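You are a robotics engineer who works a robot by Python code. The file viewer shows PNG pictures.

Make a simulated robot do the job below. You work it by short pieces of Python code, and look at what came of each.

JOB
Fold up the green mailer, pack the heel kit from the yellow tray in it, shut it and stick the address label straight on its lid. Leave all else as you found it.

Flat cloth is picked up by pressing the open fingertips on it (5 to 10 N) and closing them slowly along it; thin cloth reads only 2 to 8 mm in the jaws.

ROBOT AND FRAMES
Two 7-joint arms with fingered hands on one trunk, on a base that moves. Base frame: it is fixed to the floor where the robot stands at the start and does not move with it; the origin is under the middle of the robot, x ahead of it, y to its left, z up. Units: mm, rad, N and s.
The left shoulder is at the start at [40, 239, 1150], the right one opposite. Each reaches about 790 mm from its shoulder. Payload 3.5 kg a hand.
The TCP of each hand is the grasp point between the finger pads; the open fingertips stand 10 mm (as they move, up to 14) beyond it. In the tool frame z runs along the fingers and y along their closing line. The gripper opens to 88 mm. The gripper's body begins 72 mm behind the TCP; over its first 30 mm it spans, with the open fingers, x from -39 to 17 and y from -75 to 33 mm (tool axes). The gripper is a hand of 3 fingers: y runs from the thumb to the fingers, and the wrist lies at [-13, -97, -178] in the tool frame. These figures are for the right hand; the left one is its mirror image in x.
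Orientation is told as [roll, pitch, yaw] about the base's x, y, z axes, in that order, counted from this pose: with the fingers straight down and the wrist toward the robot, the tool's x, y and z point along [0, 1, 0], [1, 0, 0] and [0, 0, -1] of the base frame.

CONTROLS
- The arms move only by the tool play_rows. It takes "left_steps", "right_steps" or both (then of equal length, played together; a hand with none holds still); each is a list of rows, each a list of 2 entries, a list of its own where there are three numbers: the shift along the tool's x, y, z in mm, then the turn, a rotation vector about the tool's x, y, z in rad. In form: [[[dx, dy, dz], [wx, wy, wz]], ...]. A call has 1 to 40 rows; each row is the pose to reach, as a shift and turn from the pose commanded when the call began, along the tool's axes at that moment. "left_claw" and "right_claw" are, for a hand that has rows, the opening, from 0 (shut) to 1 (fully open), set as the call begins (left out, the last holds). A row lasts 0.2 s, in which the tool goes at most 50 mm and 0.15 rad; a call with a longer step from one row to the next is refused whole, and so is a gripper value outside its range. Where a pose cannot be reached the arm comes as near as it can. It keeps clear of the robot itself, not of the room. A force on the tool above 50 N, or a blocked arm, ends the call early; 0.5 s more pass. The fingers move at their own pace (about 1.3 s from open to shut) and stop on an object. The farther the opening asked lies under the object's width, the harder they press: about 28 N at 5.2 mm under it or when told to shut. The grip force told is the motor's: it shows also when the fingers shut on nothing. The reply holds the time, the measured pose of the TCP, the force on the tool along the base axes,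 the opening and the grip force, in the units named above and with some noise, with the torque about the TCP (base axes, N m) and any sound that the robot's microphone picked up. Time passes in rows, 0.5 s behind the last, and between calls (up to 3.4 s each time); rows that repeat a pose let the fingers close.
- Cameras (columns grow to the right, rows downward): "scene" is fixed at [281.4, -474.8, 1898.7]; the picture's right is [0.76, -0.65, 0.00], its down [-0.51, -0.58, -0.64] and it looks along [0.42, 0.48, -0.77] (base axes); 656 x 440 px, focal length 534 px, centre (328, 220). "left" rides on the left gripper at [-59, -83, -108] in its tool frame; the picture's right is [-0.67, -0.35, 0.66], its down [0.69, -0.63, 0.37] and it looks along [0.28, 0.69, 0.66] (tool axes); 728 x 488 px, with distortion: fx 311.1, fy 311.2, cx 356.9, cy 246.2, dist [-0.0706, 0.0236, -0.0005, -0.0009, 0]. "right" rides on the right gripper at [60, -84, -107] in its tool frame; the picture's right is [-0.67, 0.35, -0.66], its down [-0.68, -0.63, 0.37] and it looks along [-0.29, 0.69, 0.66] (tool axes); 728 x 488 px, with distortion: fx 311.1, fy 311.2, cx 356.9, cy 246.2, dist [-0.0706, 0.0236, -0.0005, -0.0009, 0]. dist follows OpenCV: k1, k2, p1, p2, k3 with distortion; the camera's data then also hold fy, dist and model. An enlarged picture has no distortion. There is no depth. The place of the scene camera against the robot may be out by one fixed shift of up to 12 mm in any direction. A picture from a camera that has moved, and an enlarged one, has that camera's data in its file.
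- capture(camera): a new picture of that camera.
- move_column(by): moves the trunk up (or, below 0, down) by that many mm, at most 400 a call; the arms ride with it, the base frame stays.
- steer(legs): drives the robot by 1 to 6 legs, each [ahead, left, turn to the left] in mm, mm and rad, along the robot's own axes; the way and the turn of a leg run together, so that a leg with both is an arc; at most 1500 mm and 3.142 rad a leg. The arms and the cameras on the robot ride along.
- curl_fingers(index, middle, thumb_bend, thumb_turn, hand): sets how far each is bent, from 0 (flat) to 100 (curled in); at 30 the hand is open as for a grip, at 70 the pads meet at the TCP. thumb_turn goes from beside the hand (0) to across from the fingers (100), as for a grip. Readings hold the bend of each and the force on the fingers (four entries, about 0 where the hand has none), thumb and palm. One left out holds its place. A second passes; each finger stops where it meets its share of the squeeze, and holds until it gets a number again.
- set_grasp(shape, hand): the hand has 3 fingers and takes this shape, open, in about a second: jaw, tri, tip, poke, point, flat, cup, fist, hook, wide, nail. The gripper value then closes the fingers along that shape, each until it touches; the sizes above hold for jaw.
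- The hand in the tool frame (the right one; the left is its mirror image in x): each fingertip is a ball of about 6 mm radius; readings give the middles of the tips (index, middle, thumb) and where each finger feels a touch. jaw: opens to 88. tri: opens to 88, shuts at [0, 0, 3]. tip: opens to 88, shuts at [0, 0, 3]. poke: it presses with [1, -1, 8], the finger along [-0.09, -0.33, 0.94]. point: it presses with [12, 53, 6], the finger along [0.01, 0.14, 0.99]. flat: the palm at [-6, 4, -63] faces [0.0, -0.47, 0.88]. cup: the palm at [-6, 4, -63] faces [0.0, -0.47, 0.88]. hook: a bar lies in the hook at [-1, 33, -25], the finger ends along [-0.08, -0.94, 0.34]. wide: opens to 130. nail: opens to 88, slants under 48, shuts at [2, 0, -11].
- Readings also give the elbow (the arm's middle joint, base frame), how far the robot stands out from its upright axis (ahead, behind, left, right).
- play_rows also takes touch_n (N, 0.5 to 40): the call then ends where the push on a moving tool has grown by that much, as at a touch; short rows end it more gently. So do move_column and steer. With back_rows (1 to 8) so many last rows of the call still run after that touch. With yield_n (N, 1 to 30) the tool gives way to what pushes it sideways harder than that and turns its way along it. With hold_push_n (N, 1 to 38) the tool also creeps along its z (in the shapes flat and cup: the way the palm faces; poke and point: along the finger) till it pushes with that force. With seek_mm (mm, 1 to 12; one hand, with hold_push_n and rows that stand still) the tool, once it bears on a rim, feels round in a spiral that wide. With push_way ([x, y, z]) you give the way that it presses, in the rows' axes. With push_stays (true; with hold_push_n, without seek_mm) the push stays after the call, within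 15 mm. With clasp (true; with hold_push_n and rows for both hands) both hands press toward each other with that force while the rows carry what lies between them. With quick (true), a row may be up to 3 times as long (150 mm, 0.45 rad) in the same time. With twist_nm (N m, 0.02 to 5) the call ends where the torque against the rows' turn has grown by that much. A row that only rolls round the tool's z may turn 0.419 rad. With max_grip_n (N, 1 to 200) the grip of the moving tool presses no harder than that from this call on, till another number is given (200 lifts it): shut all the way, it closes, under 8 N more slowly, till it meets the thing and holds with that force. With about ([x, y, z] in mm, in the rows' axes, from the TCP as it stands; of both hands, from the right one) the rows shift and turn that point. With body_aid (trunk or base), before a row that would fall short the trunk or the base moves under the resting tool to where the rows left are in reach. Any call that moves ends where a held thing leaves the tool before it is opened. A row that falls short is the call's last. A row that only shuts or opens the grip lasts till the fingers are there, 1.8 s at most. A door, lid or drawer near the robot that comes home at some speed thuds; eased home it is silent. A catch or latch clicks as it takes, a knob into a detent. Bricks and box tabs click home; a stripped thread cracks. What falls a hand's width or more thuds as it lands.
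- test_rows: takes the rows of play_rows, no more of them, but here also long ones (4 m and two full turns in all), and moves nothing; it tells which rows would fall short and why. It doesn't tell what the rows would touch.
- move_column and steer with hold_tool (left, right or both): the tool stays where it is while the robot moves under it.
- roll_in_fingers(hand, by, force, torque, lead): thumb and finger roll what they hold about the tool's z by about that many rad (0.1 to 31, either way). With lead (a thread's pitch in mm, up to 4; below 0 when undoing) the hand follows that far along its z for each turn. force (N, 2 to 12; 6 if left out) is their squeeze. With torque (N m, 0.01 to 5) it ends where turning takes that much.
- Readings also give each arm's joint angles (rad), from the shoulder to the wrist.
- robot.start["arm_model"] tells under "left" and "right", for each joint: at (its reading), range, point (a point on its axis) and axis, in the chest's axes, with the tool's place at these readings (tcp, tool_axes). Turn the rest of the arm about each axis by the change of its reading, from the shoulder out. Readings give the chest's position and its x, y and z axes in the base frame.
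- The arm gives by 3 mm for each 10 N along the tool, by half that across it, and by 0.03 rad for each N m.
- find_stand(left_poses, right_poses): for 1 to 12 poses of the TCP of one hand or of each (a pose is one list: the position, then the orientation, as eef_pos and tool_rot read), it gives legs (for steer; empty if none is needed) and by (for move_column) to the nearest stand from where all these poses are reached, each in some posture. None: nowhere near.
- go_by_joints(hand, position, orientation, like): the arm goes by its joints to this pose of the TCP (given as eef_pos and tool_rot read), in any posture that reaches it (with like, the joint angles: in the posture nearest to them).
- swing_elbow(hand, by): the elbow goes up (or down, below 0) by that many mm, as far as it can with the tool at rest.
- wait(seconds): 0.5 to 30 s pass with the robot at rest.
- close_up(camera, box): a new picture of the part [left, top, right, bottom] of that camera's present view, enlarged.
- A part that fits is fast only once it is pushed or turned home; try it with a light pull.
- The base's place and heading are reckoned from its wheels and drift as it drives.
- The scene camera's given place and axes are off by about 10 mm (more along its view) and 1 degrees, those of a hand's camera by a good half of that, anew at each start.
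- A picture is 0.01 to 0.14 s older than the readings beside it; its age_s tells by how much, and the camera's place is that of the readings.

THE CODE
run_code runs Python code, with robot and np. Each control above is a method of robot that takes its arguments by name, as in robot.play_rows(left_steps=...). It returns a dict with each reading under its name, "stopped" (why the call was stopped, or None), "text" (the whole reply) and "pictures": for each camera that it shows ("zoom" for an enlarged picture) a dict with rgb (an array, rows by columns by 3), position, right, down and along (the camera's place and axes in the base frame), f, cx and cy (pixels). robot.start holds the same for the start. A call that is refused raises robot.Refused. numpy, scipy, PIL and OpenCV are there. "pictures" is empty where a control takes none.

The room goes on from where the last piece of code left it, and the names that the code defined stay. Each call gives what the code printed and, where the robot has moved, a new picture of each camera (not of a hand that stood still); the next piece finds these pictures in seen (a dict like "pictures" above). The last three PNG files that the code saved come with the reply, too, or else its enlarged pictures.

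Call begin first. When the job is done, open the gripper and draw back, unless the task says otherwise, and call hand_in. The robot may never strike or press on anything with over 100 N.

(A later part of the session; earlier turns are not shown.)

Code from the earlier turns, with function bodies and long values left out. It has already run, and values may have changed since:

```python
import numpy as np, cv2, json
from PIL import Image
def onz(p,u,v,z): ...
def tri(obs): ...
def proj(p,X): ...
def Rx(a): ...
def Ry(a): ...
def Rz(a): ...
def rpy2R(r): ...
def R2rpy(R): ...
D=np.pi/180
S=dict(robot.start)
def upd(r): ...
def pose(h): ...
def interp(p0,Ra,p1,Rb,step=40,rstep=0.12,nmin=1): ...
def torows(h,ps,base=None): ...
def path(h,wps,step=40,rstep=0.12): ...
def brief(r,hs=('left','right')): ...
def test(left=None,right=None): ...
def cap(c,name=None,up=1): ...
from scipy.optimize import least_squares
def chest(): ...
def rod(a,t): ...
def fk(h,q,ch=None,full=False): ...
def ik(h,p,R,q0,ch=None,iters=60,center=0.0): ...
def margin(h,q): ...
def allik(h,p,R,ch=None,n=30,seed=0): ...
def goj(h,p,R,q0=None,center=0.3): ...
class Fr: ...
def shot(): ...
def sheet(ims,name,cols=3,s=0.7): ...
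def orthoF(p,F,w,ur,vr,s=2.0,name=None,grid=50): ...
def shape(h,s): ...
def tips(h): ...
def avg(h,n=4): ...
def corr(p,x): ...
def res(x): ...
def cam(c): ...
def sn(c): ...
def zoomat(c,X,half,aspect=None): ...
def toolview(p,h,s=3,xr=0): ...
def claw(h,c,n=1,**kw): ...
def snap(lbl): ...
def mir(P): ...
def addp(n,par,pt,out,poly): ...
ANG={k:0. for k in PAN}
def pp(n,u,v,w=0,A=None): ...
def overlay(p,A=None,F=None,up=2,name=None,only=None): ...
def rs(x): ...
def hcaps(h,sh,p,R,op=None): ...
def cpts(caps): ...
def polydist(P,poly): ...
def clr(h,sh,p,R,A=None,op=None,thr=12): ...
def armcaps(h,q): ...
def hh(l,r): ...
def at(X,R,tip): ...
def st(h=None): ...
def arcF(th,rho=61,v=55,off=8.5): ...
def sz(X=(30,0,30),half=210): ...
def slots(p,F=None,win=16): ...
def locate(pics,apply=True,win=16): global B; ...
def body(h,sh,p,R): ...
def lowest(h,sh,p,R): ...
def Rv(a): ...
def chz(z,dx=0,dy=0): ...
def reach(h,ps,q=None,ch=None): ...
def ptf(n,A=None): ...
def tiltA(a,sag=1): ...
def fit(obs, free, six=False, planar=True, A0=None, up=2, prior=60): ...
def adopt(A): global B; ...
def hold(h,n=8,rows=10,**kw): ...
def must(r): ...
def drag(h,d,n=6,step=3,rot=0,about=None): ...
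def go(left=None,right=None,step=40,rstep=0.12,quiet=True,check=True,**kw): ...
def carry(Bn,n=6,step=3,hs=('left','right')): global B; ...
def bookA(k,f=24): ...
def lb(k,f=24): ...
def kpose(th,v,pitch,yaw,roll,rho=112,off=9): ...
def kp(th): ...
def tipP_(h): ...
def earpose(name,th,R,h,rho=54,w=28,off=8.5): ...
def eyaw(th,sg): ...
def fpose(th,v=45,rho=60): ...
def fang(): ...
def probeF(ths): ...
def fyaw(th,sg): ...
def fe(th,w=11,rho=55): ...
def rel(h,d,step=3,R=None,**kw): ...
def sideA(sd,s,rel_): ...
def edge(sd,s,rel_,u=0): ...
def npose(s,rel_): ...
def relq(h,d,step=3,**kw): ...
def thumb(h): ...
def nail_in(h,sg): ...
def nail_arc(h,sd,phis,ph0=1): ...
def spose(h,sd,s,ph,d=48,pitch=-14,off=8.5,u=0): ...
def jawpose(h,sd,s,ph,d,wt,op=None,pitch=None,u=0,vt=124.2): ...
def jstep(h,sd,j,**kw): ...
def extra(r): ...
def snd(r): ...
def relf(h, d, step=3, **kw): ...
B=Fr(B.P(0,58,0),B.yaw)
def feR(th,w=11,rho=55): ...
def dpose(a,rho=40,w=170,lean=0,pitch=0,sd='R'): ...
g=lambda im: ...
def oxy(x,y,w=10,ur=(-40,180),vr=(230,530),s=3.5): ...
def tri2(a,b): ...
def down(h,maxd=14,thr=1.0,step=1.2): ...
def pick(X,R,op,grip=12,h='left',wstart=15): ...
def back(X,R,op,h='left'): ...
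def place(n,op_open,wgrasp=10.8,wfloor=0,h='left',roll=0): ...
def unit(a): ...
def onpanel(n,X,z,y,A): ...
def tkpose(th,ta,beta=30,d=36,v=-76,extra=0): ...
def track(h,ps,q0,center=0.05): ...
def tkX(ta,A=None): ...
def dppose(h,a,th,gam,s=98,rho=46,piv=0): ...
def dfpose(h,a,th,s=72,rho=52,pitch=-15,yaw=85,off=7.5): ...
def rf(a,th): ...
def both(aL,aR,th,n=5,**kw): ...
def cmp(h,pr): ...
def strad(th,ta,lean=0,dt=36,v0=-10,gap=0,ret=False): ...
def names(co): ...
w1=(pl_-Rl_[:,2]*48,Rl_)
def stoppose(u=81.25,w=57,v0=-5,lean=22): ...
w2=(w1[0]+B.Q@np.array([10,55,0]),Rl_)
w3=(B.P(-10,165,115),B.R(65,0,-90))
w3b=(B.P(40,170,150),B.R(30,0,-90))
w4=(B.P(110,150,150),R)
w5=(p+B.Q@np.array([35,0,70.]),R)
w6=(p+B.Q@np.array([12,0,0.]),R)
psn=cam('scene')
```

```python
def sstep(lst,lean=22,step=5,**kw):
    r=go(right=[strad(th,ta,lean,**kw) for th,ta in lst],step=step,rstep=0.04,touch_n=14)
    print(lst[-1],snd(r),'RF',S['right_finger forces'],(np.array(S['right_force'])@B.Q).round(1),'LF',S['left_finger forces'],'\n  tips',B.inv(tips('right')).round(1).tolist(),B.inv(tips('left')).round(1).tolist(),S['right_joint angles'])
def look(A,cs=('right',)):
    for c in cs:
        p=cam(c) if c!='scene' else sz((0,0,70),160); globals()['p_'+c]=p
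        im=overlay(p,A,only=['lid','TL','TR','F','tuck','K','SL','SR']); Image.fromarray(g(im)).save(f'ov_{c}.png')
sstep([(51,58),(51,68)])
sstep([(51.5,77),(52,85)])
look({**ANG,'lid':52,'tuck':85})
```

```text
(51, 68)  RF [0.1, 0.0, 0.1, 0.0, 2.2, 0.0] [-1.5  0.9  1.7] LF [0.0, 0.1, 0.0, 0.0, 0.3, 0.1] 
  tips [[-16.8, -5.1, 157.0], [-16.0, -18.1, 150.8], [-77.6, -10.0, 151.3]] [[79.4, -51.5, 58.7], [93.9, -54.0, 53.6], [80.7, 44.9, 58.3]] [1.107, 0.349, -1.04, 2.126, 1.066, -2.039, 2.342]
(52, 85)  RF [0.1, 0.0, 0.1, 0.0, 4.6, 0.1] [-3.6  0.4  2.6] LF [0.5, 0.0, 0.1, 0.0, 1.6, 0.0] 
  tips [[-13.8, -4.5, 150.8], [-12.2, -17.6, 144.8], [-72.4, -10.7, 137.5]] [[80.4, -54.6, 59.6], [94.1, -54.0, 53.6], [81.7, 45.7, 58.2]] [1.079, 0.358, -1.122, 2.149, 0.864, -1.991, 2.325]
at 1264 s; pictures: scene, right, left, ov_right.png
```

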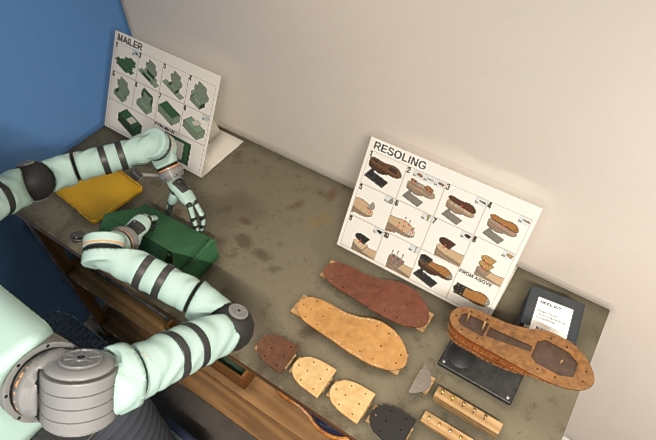

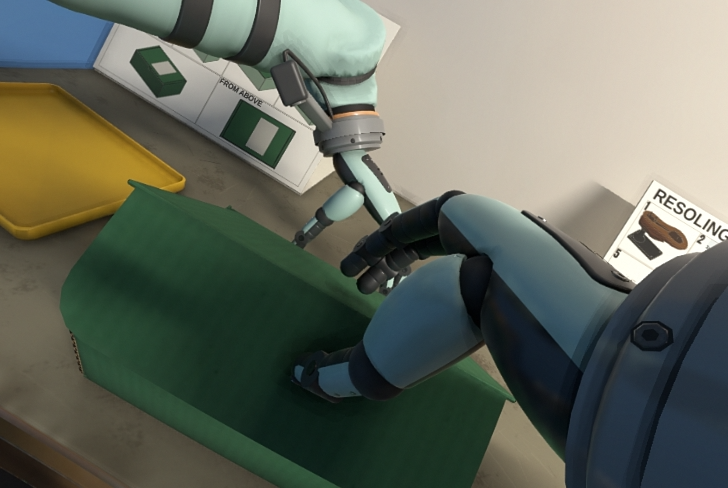

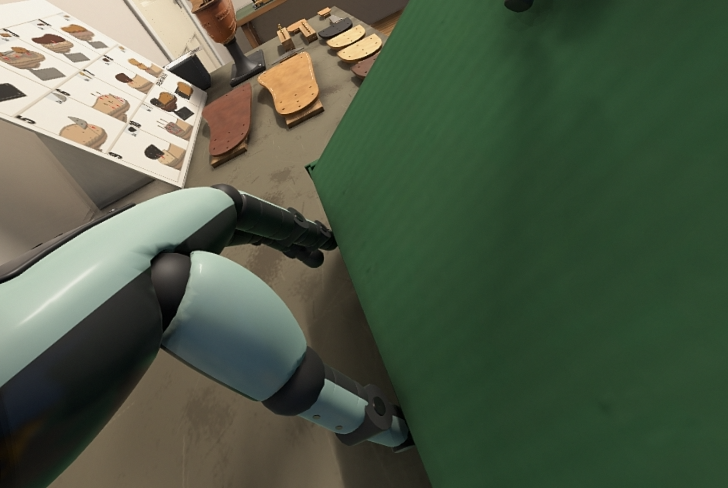

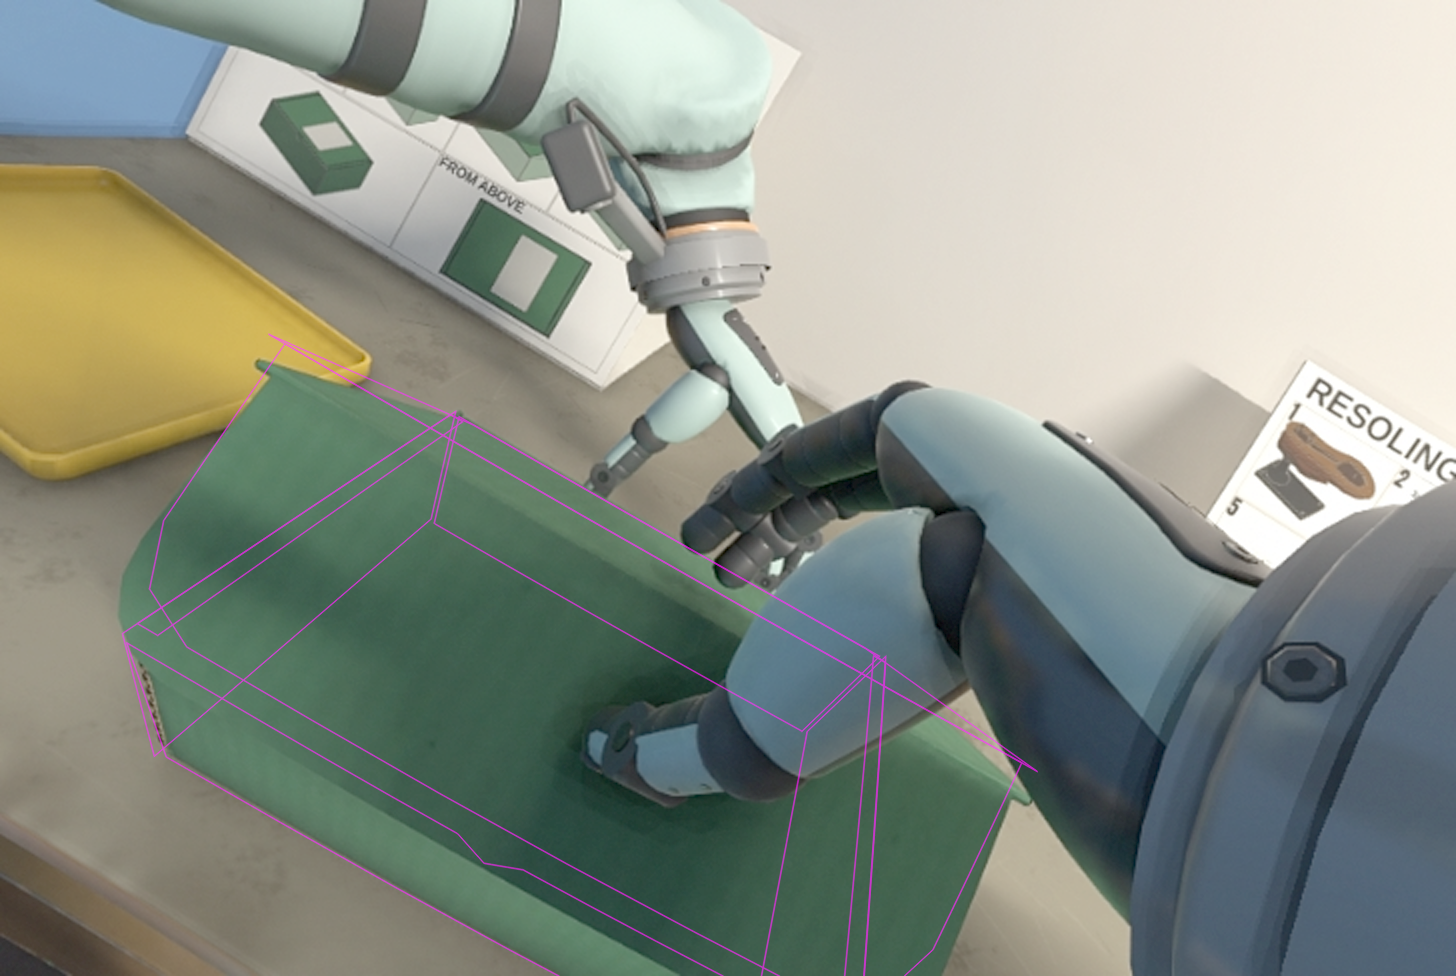

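```python
def fit2(pts,lines,free,A0,planar=True,prior=30,up=2):
    A0=dict(A0); A0.pop('T0',None); nb=3 if planar else 0
    def mk(x):
        A=dict(A0)
        if nb: A['T0']=(Rz(x[2]*D),np.array([x[0],x[1],0]))
        for k,val in zip(free,x[nb:]): A[k]=val
        return A
    x0=np.r_[np.zeros(nb),[A0[k] for k in free]]
    def f(x):
        A=mk(x); o=[]
        for p,n,uv,px in pts: o+=list(proj(p,B.P(pp(n,*uv,A=A)))[0]-((np.array(px)+.5)/up-.5))
        for p,n,a,b,px in lines:
            X=np.array([B.P(pp(n,*(np.array(a)*(1-s)+np.array(b)*s),A=A)) for s in np.linspace(0,1,15)]); uv=proj(p,X); q=(np.array(px)+.5)/up-.5
            i=np.argmin(np.linalg.norm((uv[1:]+uv[:-1])/2-q,axis=1)); d=unit(uv[i+1]-uv[i]); e=q-uv[i]; o.append(d[0]*e[1]-d[1]*e[0])
        return np.r_[o,(x-x0)/prior]
    s=least_squares(f,x0); print('base',s.x[:nb].round(1),{k:round(float(v),1) for k,v in zip(free,s.x[nb:])},'res',s.fun[:-len(x0)].round(1))
    return mk(s.x)
def tipinfo(A):
    t=pp('tuck',358.5,0,A=A); c=pp('lid',290.5,0,A=A); f=pp('F',-147,30,A=A)
    Rr,tt=ptf('tuck',A); th=(B.inv(tips('right')[2])-tt)@Rr
    Rl,tl=ptf('lid',A); m=(B.inv(tips('right')[1])-tl)@Rl
    print('tip',t.round(1),'crease',c.round(1),'Ftop',f.round(1),'thumb d,off',round(th[0]-290.5,1),round(th[2],1),'middle d,off',round(290.5-m[0],1),round(m[2],1))
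pts=[(p_right,'lid',(290.5,104.5),(258,364)),(p_right,'lid',(290.5,-104.5),(1029,801)),(p_right,'SL',(75.5,188.5),(459,412)),(p_right,'F',(-74,112.5),(166,752))]
lines=[(p_right,'tuck',(358.5,-80),(358.5,80),(200,706)),(p_right,'tuck',(358.5,-80),(358.5,80),(660,958))]
A=fit2(pts,lines,['lid','tuck'],{**ANG,'lid':55,'tuck':75},planar=False); tipinfo(A)
Image.fromarray(g(overlay(p_right,A,only=['lid','TL','TR','F','tuck','K']))).save('ov_right.png')
z=zoomat('right',B.P(-85,40,90),70); Image.fromarray(g(z['rgb'])).save('z1.png')
```

```text
base [] {'lid': 54.9, 'tuck': 78.7} res [-2.7 -1.7 -3.5 -1.9 -1.8 -0.6 -0.1  2.3 -1.   1. ]
tip [-93.1   0.  108.4] crease [-43.9   0.  155.3] Ftop [-76.9  30.   72.9] thumb d,off 32.9 -6.8 middle d,off 31.9 -9.6
at 1264 s; pictures: ov_right.png, z1.png
```

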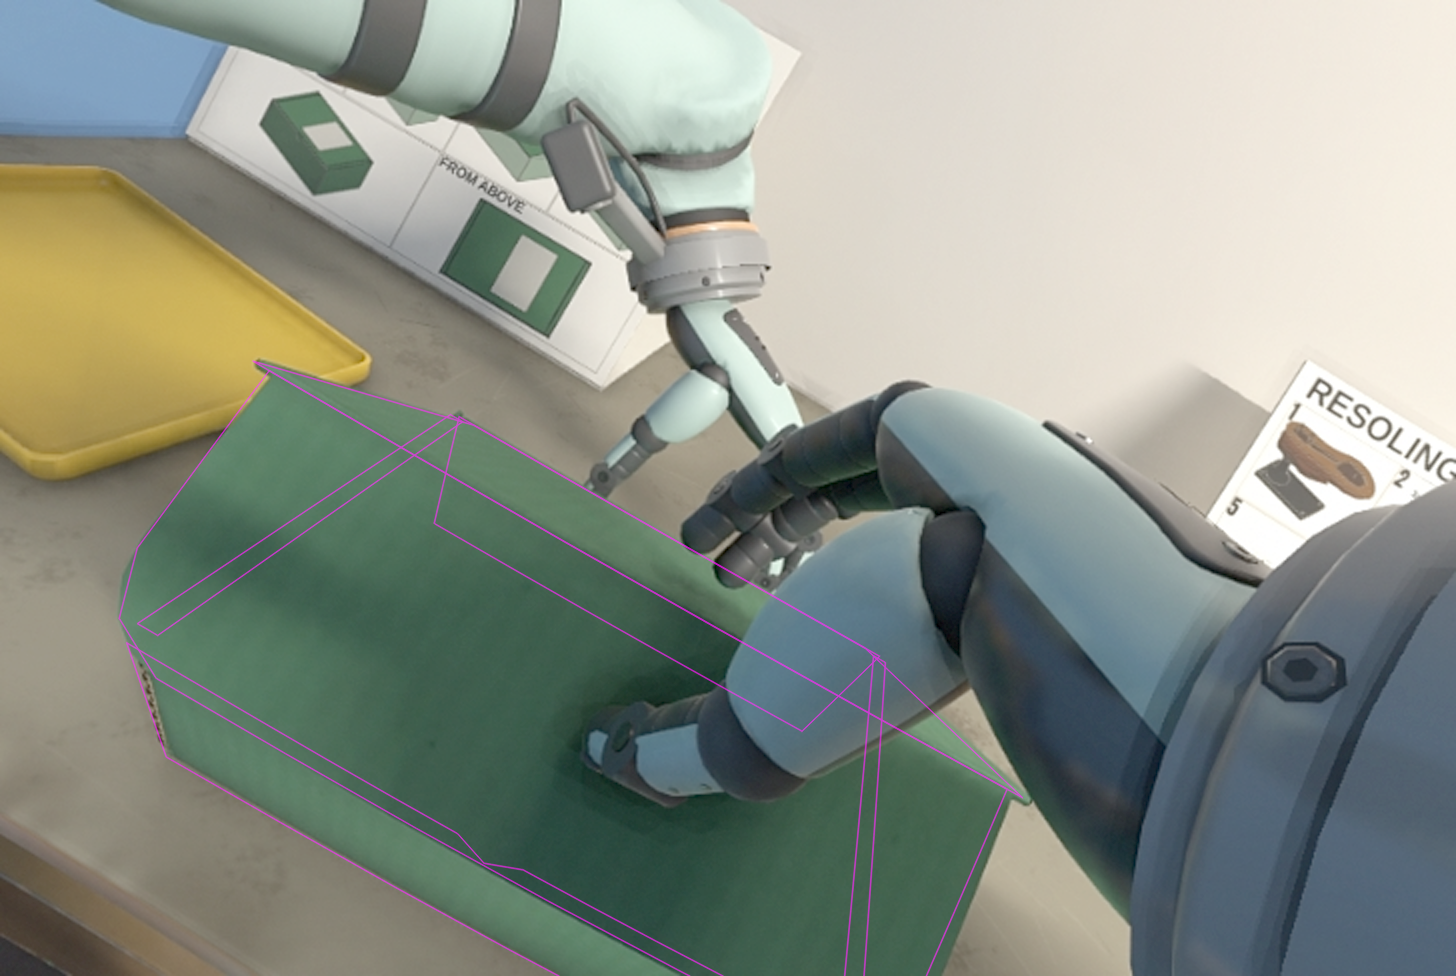

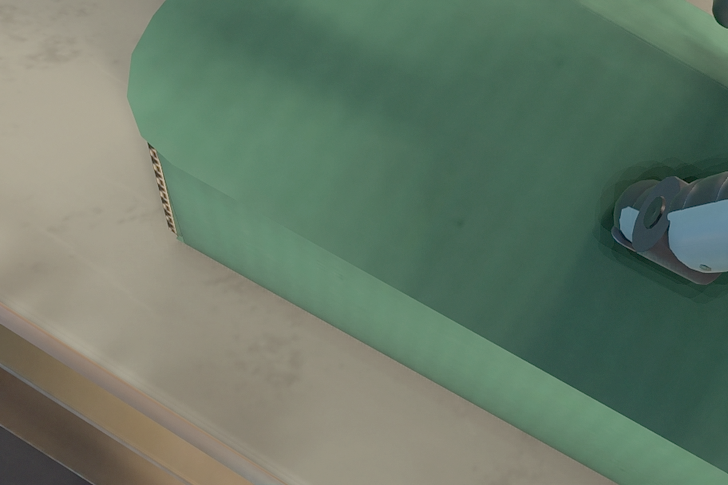

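```python
sstep([(55,85)],dt=32.5); sstep([(55.5,93)],dt=31.5); sstep([(56,101)],dt=30.5)
look({**ANG,'lid':56,'tuck':101})
z=zoomat('right',B.P(-75,40,85),70); Image.fromarray(g(z['rgb'])).save('z1.png')
```

```text
(55, 85)  RF [0.0, 0.0, 0.0, 0.0, 5.1, 0.0] [-5.   0.2  3.1] LF [0.9, 0.1, 0.0, 0.1, 3.5, 0.0] 
  tips [[-13.8, -6.7, 145.5], [-12.3, -19.7, 139.3], [-71.7, -10.8, 135.8]] [[80.7, -54.3, 59.6], [94.4, -53.7, 53.5], [81.1, 44.7, 58.6]] [1.07, 0.365, -1.119, 2.138, 0.869, -1.967, 2.316]
(55.5, 93)  RF [0.1, 0.1, 0.0, 0.1, 5.8, 0.0] [-4.  -1.2  3.9] LF [0.9, 0.1, 0.0, 0.0, 4.3, 0.1] 
  tips [[-11.0, -5.7, 142.6], [-9.6, -18.7, 136.4], [-69.0, -10.1, 130.6]] [[79.1, -55.9, 58.2], [92.2, -54.1, 51.9], [80.5, 42.6, 57.6]] [1.068, 0.365, -1.124, 2.126, 0.853, -1.946, 2.306]
(56, 101)  RF [0.0, 0.8, 0.0, 0.0, 5.8, 0.0] [-5.4 -0.7  3.8] LF [1.2, 0.1, 0.1, 0.0, 4.2, 0.0] 
  tips [[-7.4, -6.3, 136.0], [-6.1, -19.4, 130.0], [-65.4, -11.3, 124.9]] [[79.0, -55.1, 57.9], [92.1, -54.5, 52.0], [80.3, 42.2, 57.7]] [1.066, 0.361, -1.131, 2.107, 0.84, -1.934, 2.299]
at 1272 s; pictures: scene, right, left, ov_right.png, z1.png
```

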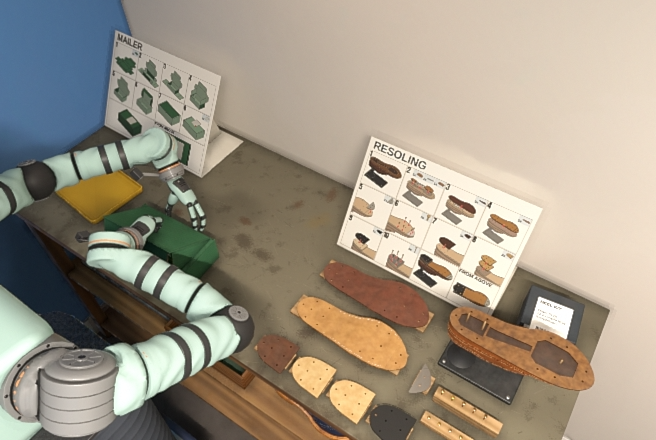

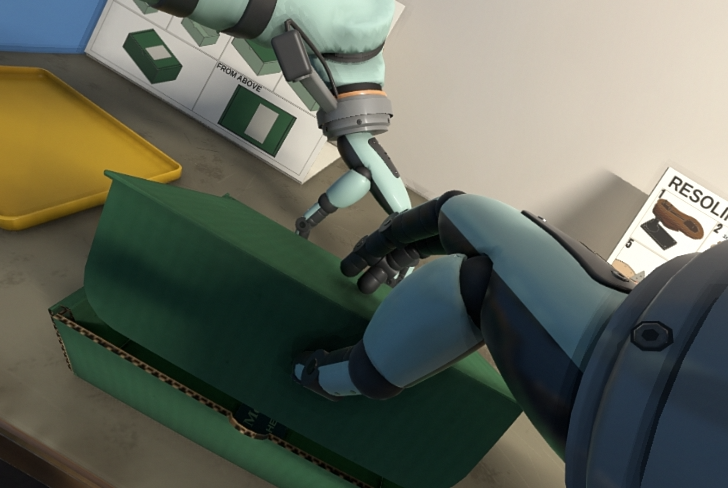

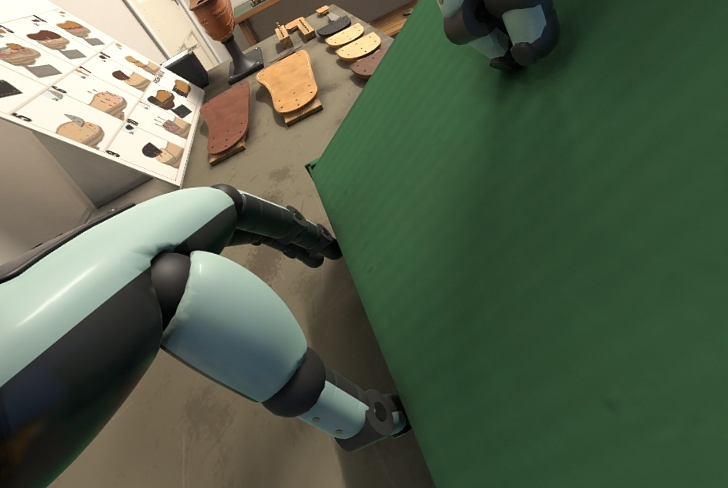

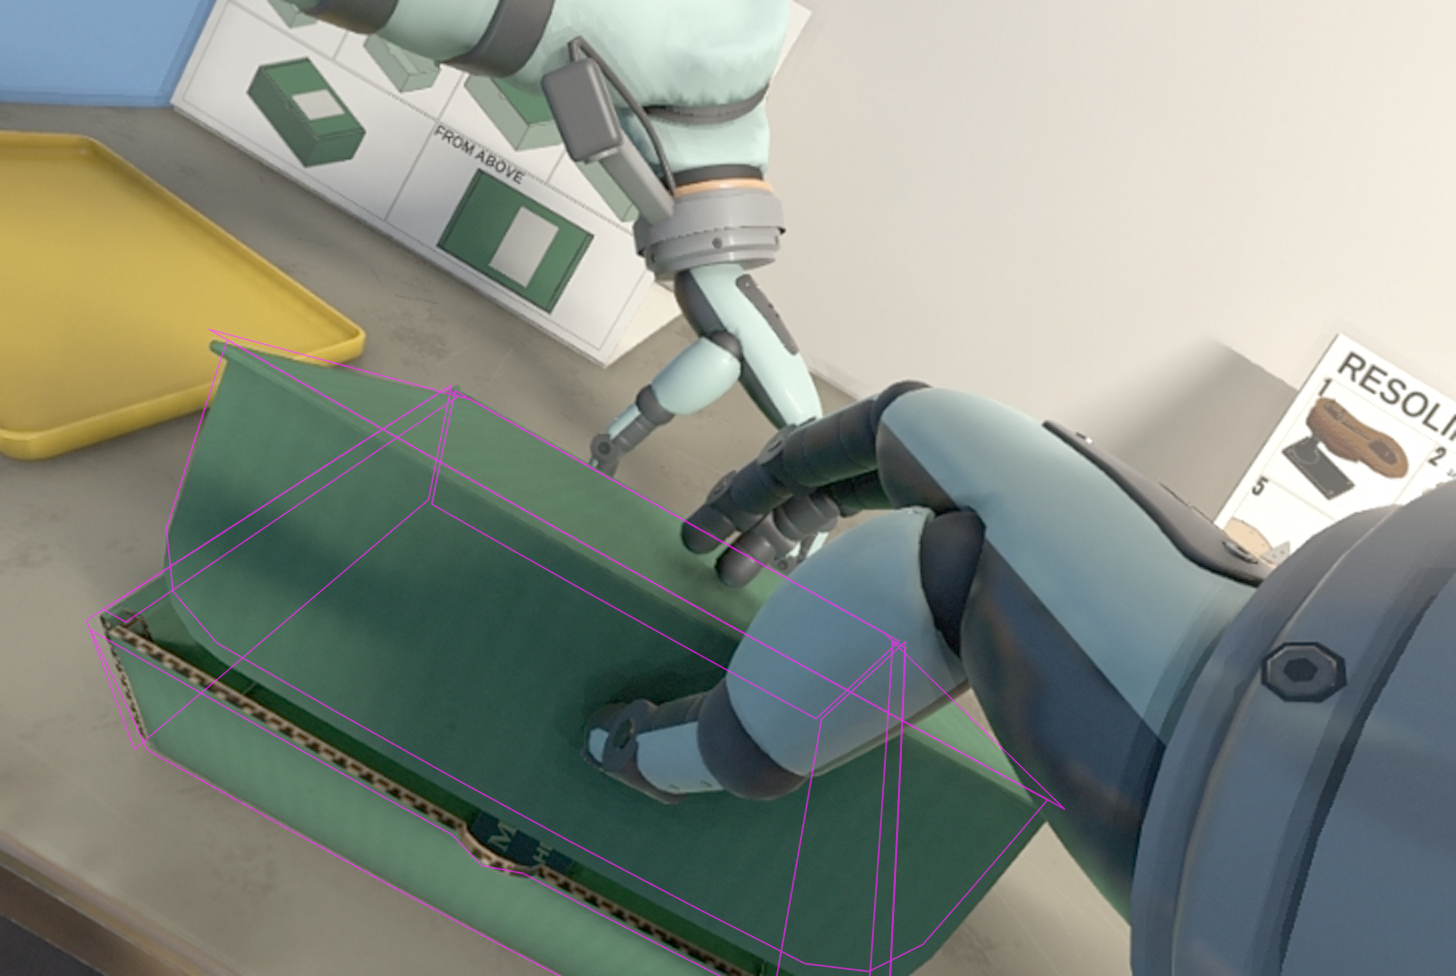

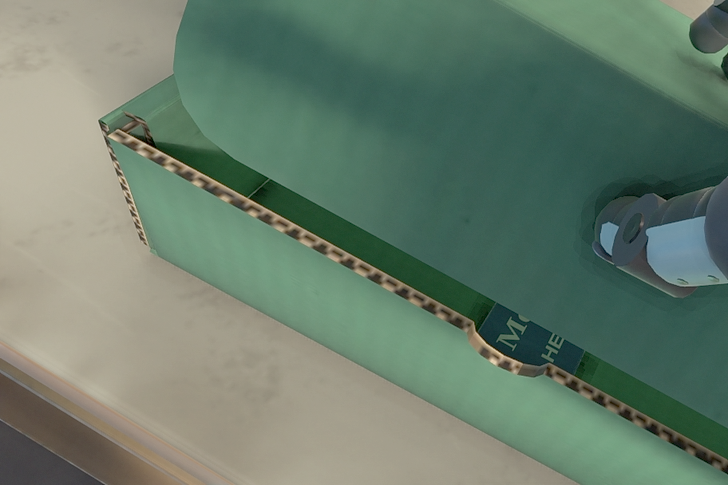

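```python
pts=[(p_right,'lid',(290.5,104.5),(211,346)),(p_right,'SL',(75.5,188.5),(456,387)),(p_right,'F',(-74,112.5),(152,751)),(p_right,'F',(-147,112.5),(109,621)),(p_right,'F',(-147,10),(459,822)),(p_right,'F',(-147,-10),(535,867))]
lines=[(p_right,'tuck',(358.5,-80),(358.5,80),(240,672)),(p_right,'tuck',(358.5,-80),(358.5,80),(740,945)),(p_right,'lid',(290.5,104.5),(290.5,-104.5),(1020,806)),(p_right,'F',(-147,-10),(-147,-112.5),(730,973)),(p_right,'F',(-74,-112),(-74,112.5),(550,972))]
A=fit2(pts,lines,['lid','tuck','F'],{**ANG,'lid':57,'tuck':99},planar=True,prior=10); tipinfo(A)
Image.fromarray(g(overlay(p_right,A,only=['lid','TL','TR','F','tuck','K']))).save('ov_right.png')
```

```text
base [-0.1 -1.7 -0.4] {'lid': 57.4, 'tuck': 99.7, 'F': 89.9} res [-0.8 -0.2  0.2 -0.3  0.1 -0.8  0.1  0.7  1.6  2.2 -1.5 -1.  -1.1  1.1  0.2  1.2  0.1]
tip [-73.9  -1.1  87.4] crease [-47.5  -1.3 150. ] Ftop [-74.1  28.9  73. ] thumb d,off 30.1 -6.6 middle d,off 45.8 -5.5
at 1272 s; pictures: ov_right.png
```

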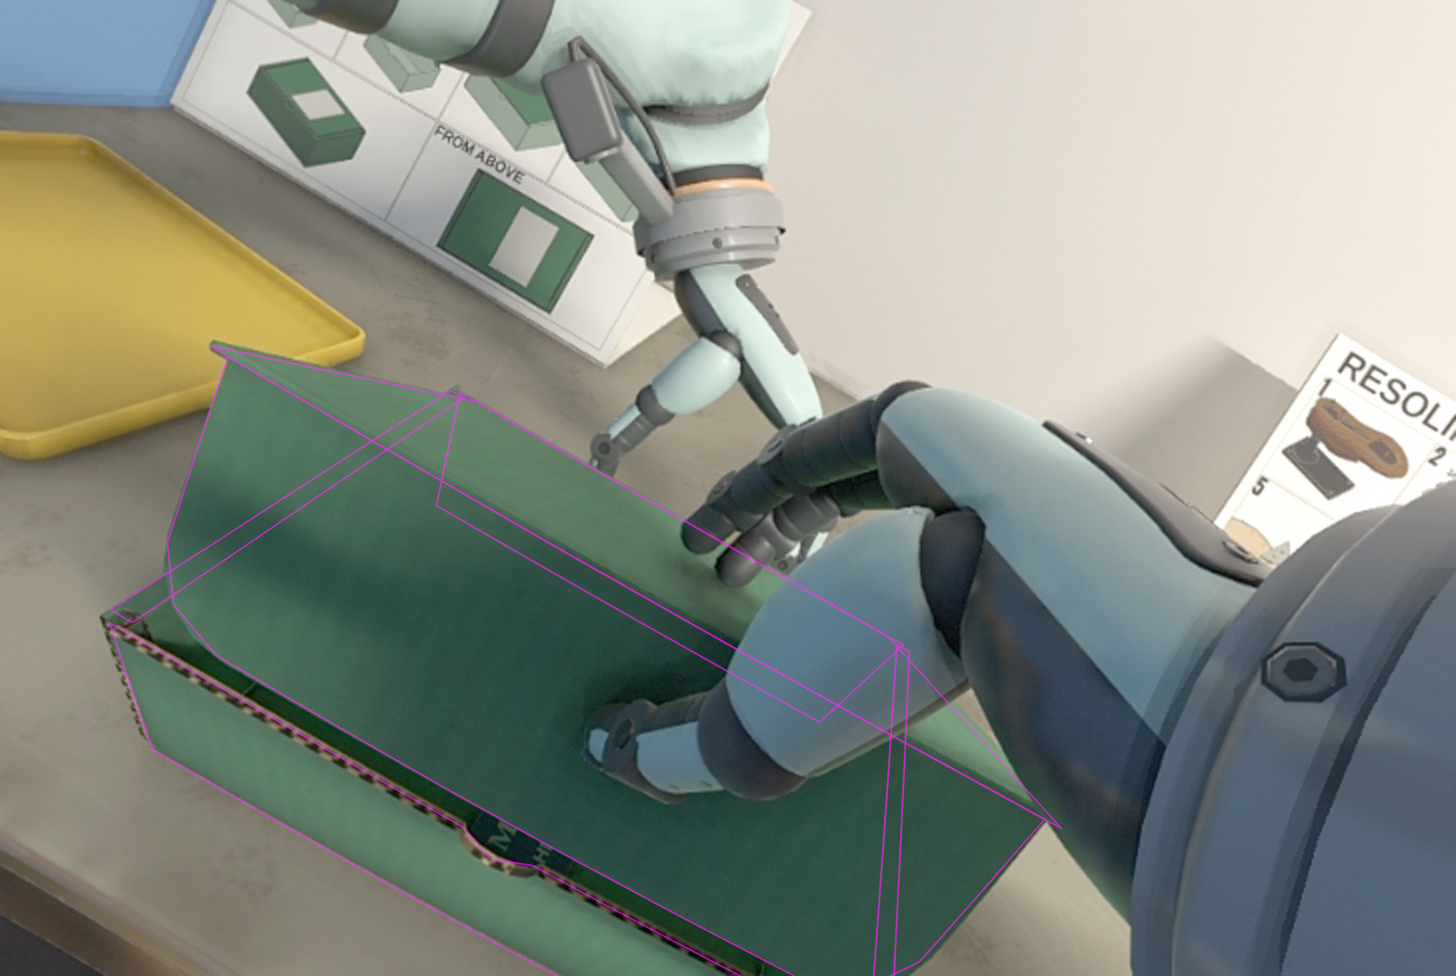

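```python
sstep([(57.5,103.5),(59.5,105)],dt=30,step=3)
A1={**A,'lid':60.9,'tuck':103.7}
look(A1)
z=zoomat('right',B.P(-75,40,78),55); Image.fromarray(g(z['rgb'])).save('z1.png')
```

```text
(59.5, 105)  RF [0.0, 0.2, 0.1, 0.0, 4.6, 0.0] [-4.6 -1.6  2.2] LF [1.9, 0.0, 0.1, 0.1, 2.8, 0.0] 
  tips [[-7.6, -2.8, 132.1], [-6.8, -16.4, 127.6], [-62.6, -7.7, 118.4]] [[80.1, -46.5, 54.9], [94.4, -54.2, 51.3], [81.7, 41.3, 57.2]] [1.052, 0.368, -1.173, 2.112, 0.744, -1.894, 2.288]
at 1278 s; pictures: scene, right, ov_right.png, z1.png
```

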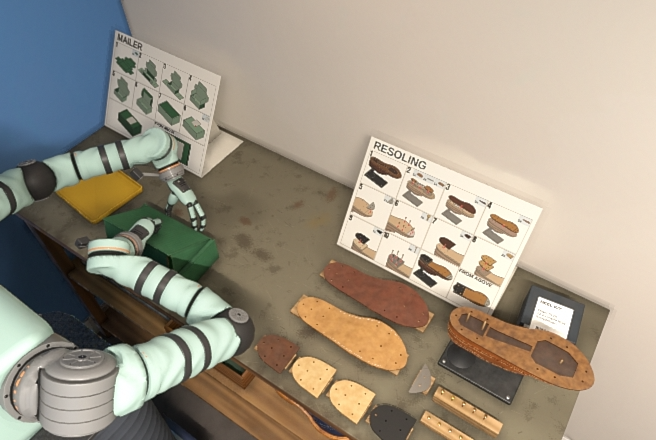

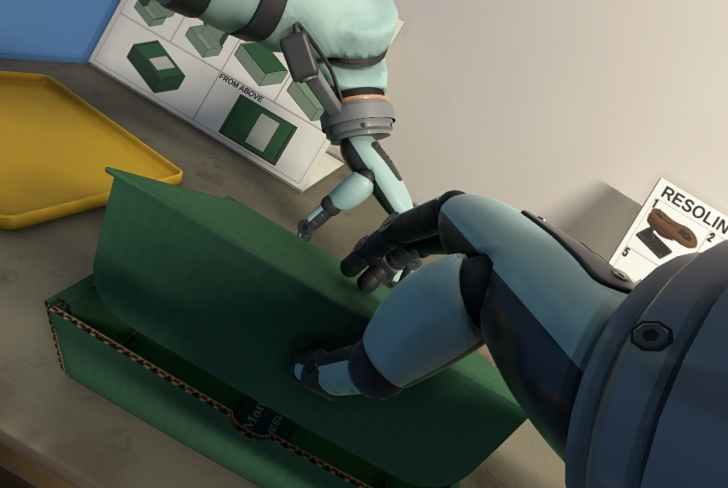

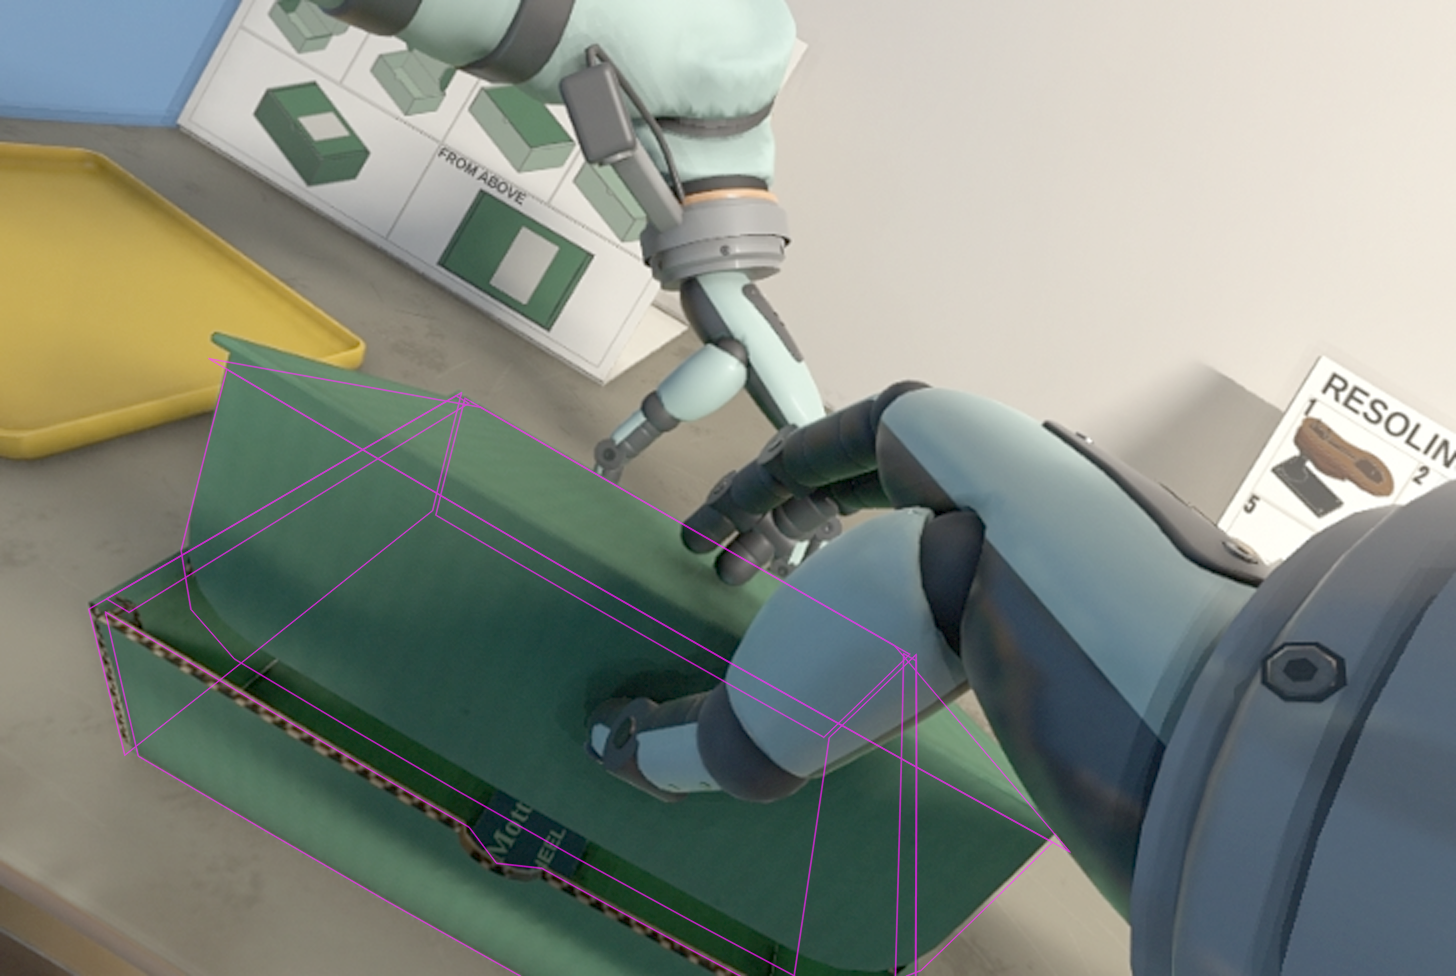

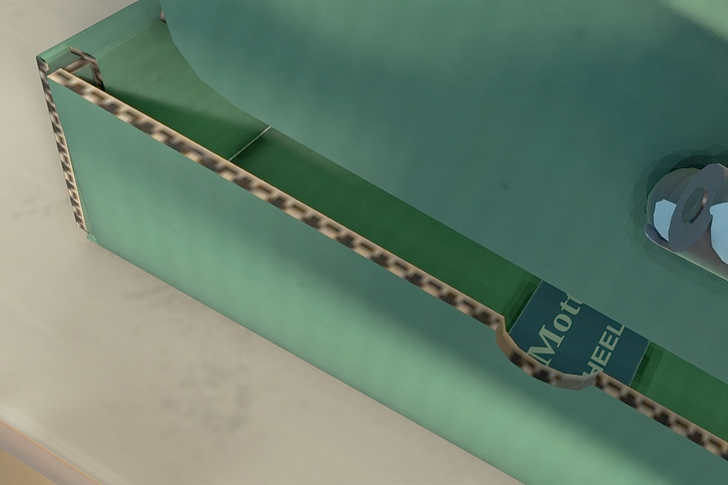

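```python
pts=[(p_right,'lid',(290.5,104.5),(212,339)),(p_right,'SL',(75.5,188.5),(463,394)),(p_right,'F',(-74,112.5),(136,750)),(p_right,'F',(-147,112.5),(101,612)),(p_right,'F',(-147,10),(463,824)),(p_right,'F',(-147,-10),(540,870))]
lines=[(p_right,'tuck',(358.5,-80),(358.5,80),(278,660)),(p_right,'tuck',(358.5,-80),(358.5,80),(780,942)),(p_right,'lid',(290.5,104.5),(290.5,-104.5),(1030,808)),(p_right,'F',(-147,-10),(-147,-112.5),(730,973)),(p_right,'F',(-74,-112),(-74,112.5),(515,972))]
A=fit2(pts,lines,['lid','tuck','F'],{**ANG,'lid':59,'tuck':106,'F':90},planar=True,prior=10); tipinfo(A)
print(B.inv(pose('right')[0]),B.inv(strad(59.5,105,22,dt=30)[0]),B.rpy(pose('right')[1]),B.rpy(strad(59.5,105,22,dt=30)[1]))
```

```text
base [ 0.1 -0.8 -0.5] {'lid': 59.4, 'tuck': 106.8, 'F': 89.4} res [ 1.3  0.3 -1.5 -1.5  0.2  1.6 -0.3 -0.8  0.8  1.2 -1.4 -1.2 -0.6  0.6 -0.3  0.1 -0. ]
tip [-66.1  -0.3  79.7] crease [-49.9  -0.4 145.7] Ftop [-74.4  29.8  73. ] thumb d,off 29.6 -5.7 middle d,off 46.4 -6.3
[-36.1  -8.8 126.7] [-37.5 -11.2 126.2] [ 22.2 -12.9  -0.4] [ 22.1 -12.8  -0.7]
at 1278 s; pictures: none, as the robot has not moved
```

```python
adopt(A); A=None
def hingepose(p,R,dth,out=0):
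    H=B.P(74,0,72.5); Q=Rv(dth); q=H+Q@(p-H)
    return q+B.Q@np.array([-out,0,0]),Q@R
pr_,Rr_=pose('right')
r=go(right=[hingepose(pr_,Rr_,3,0.3),hingepose(pr_,Rr_,7,0.8)],step=3,rstep=0.02,touch_n=10)
print(snd(r),S['right_finger forces'],(np.array(S['right_force'])@B.Q).round(1),S['left_finger forces'])
look({**ANG,'lid':66.4,'tuck':105})
```

```text
[472.7 399.6 804.3] 18.35 {'F': 89, 'K': 90, 'lid': 59, 'tuck': 107, 'eFL': 88, 'eKL': 88, 'SL': 90, 'TL': 90, 'IL': 90, 'dL': 100, 'eFR': 90, 'eKR': 90, 'SR': 90, 'TR': 90, 'IR': 90, 'dR': 88}
 [0.0, 2.5, 0.0, 0.0, 3.0, 0.1] [-2.8 -0.2  3.2] [1.2, 0.0, 0.0, 0.1, 2.8, 0.2]
at 1284 s; pictures: scene, right, ov_right.png
```

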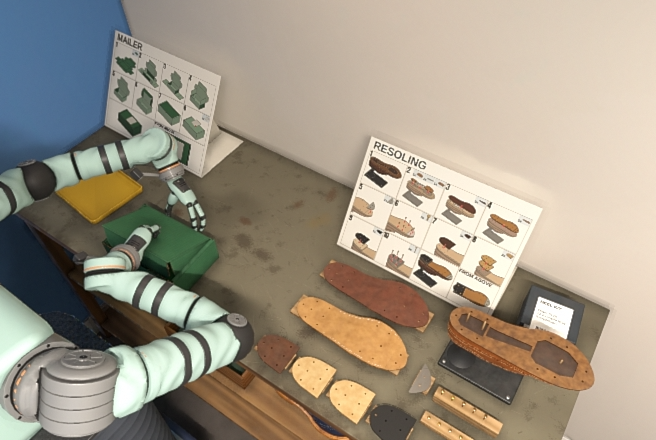

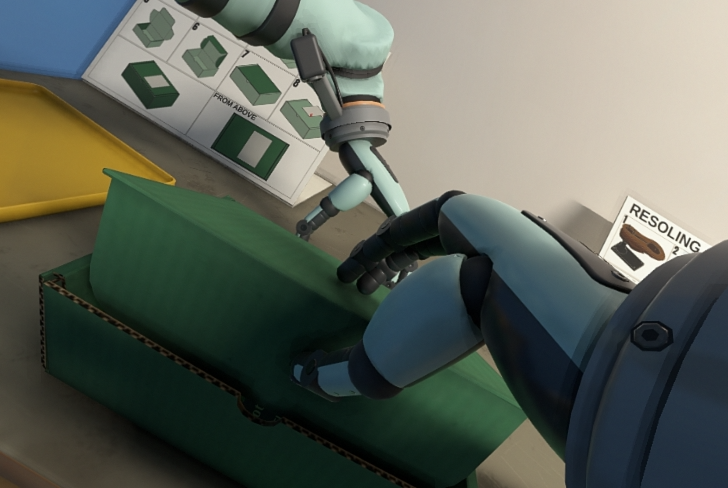

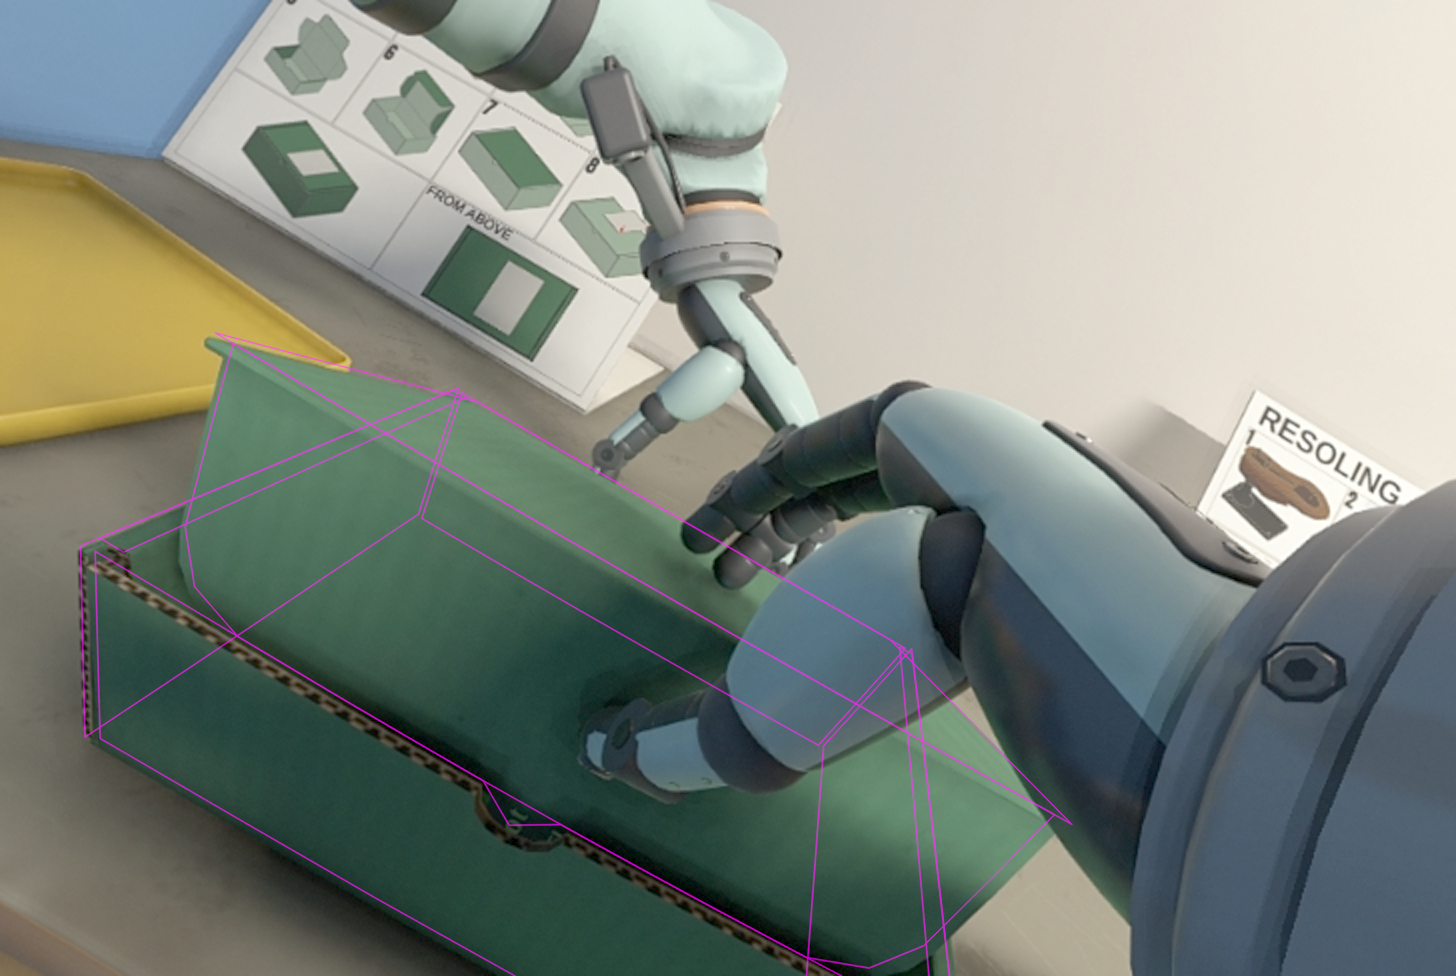

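```python
pr_,Rr_=pose('right')
r=go(right=[hingepose(pr_,Rr_,5,0.8)],step=3,rstep=0.02,touch_n=10)
print(snd(r),S['right_finger forces'],(np.array(S['right_force'])@B.Q).round(1),S['left_finger forces'],B.inv(tips('right')).round(1),B.rpy(pose('right')[1]),body('right','jaw',*pose('right')))
look({**ANG,'lid':71.4,'tuck':103})
```

```text
[0.0, 2.4, 0.0, 0.1, 2.9, 0.1] [-2.8  1.1  2.7] [1.1, 0.0, 0.1, 0.1, 2.2, 0.0] [[-22.   -5.  113.1]
 [-18.1 -17.6 108.3]
 [-73.4  -9.4  87.2]] [ 22.1 -25.    0.1] ('wrist', 43)
at 1289 s; pictures: scene, right, ov_right.png
```

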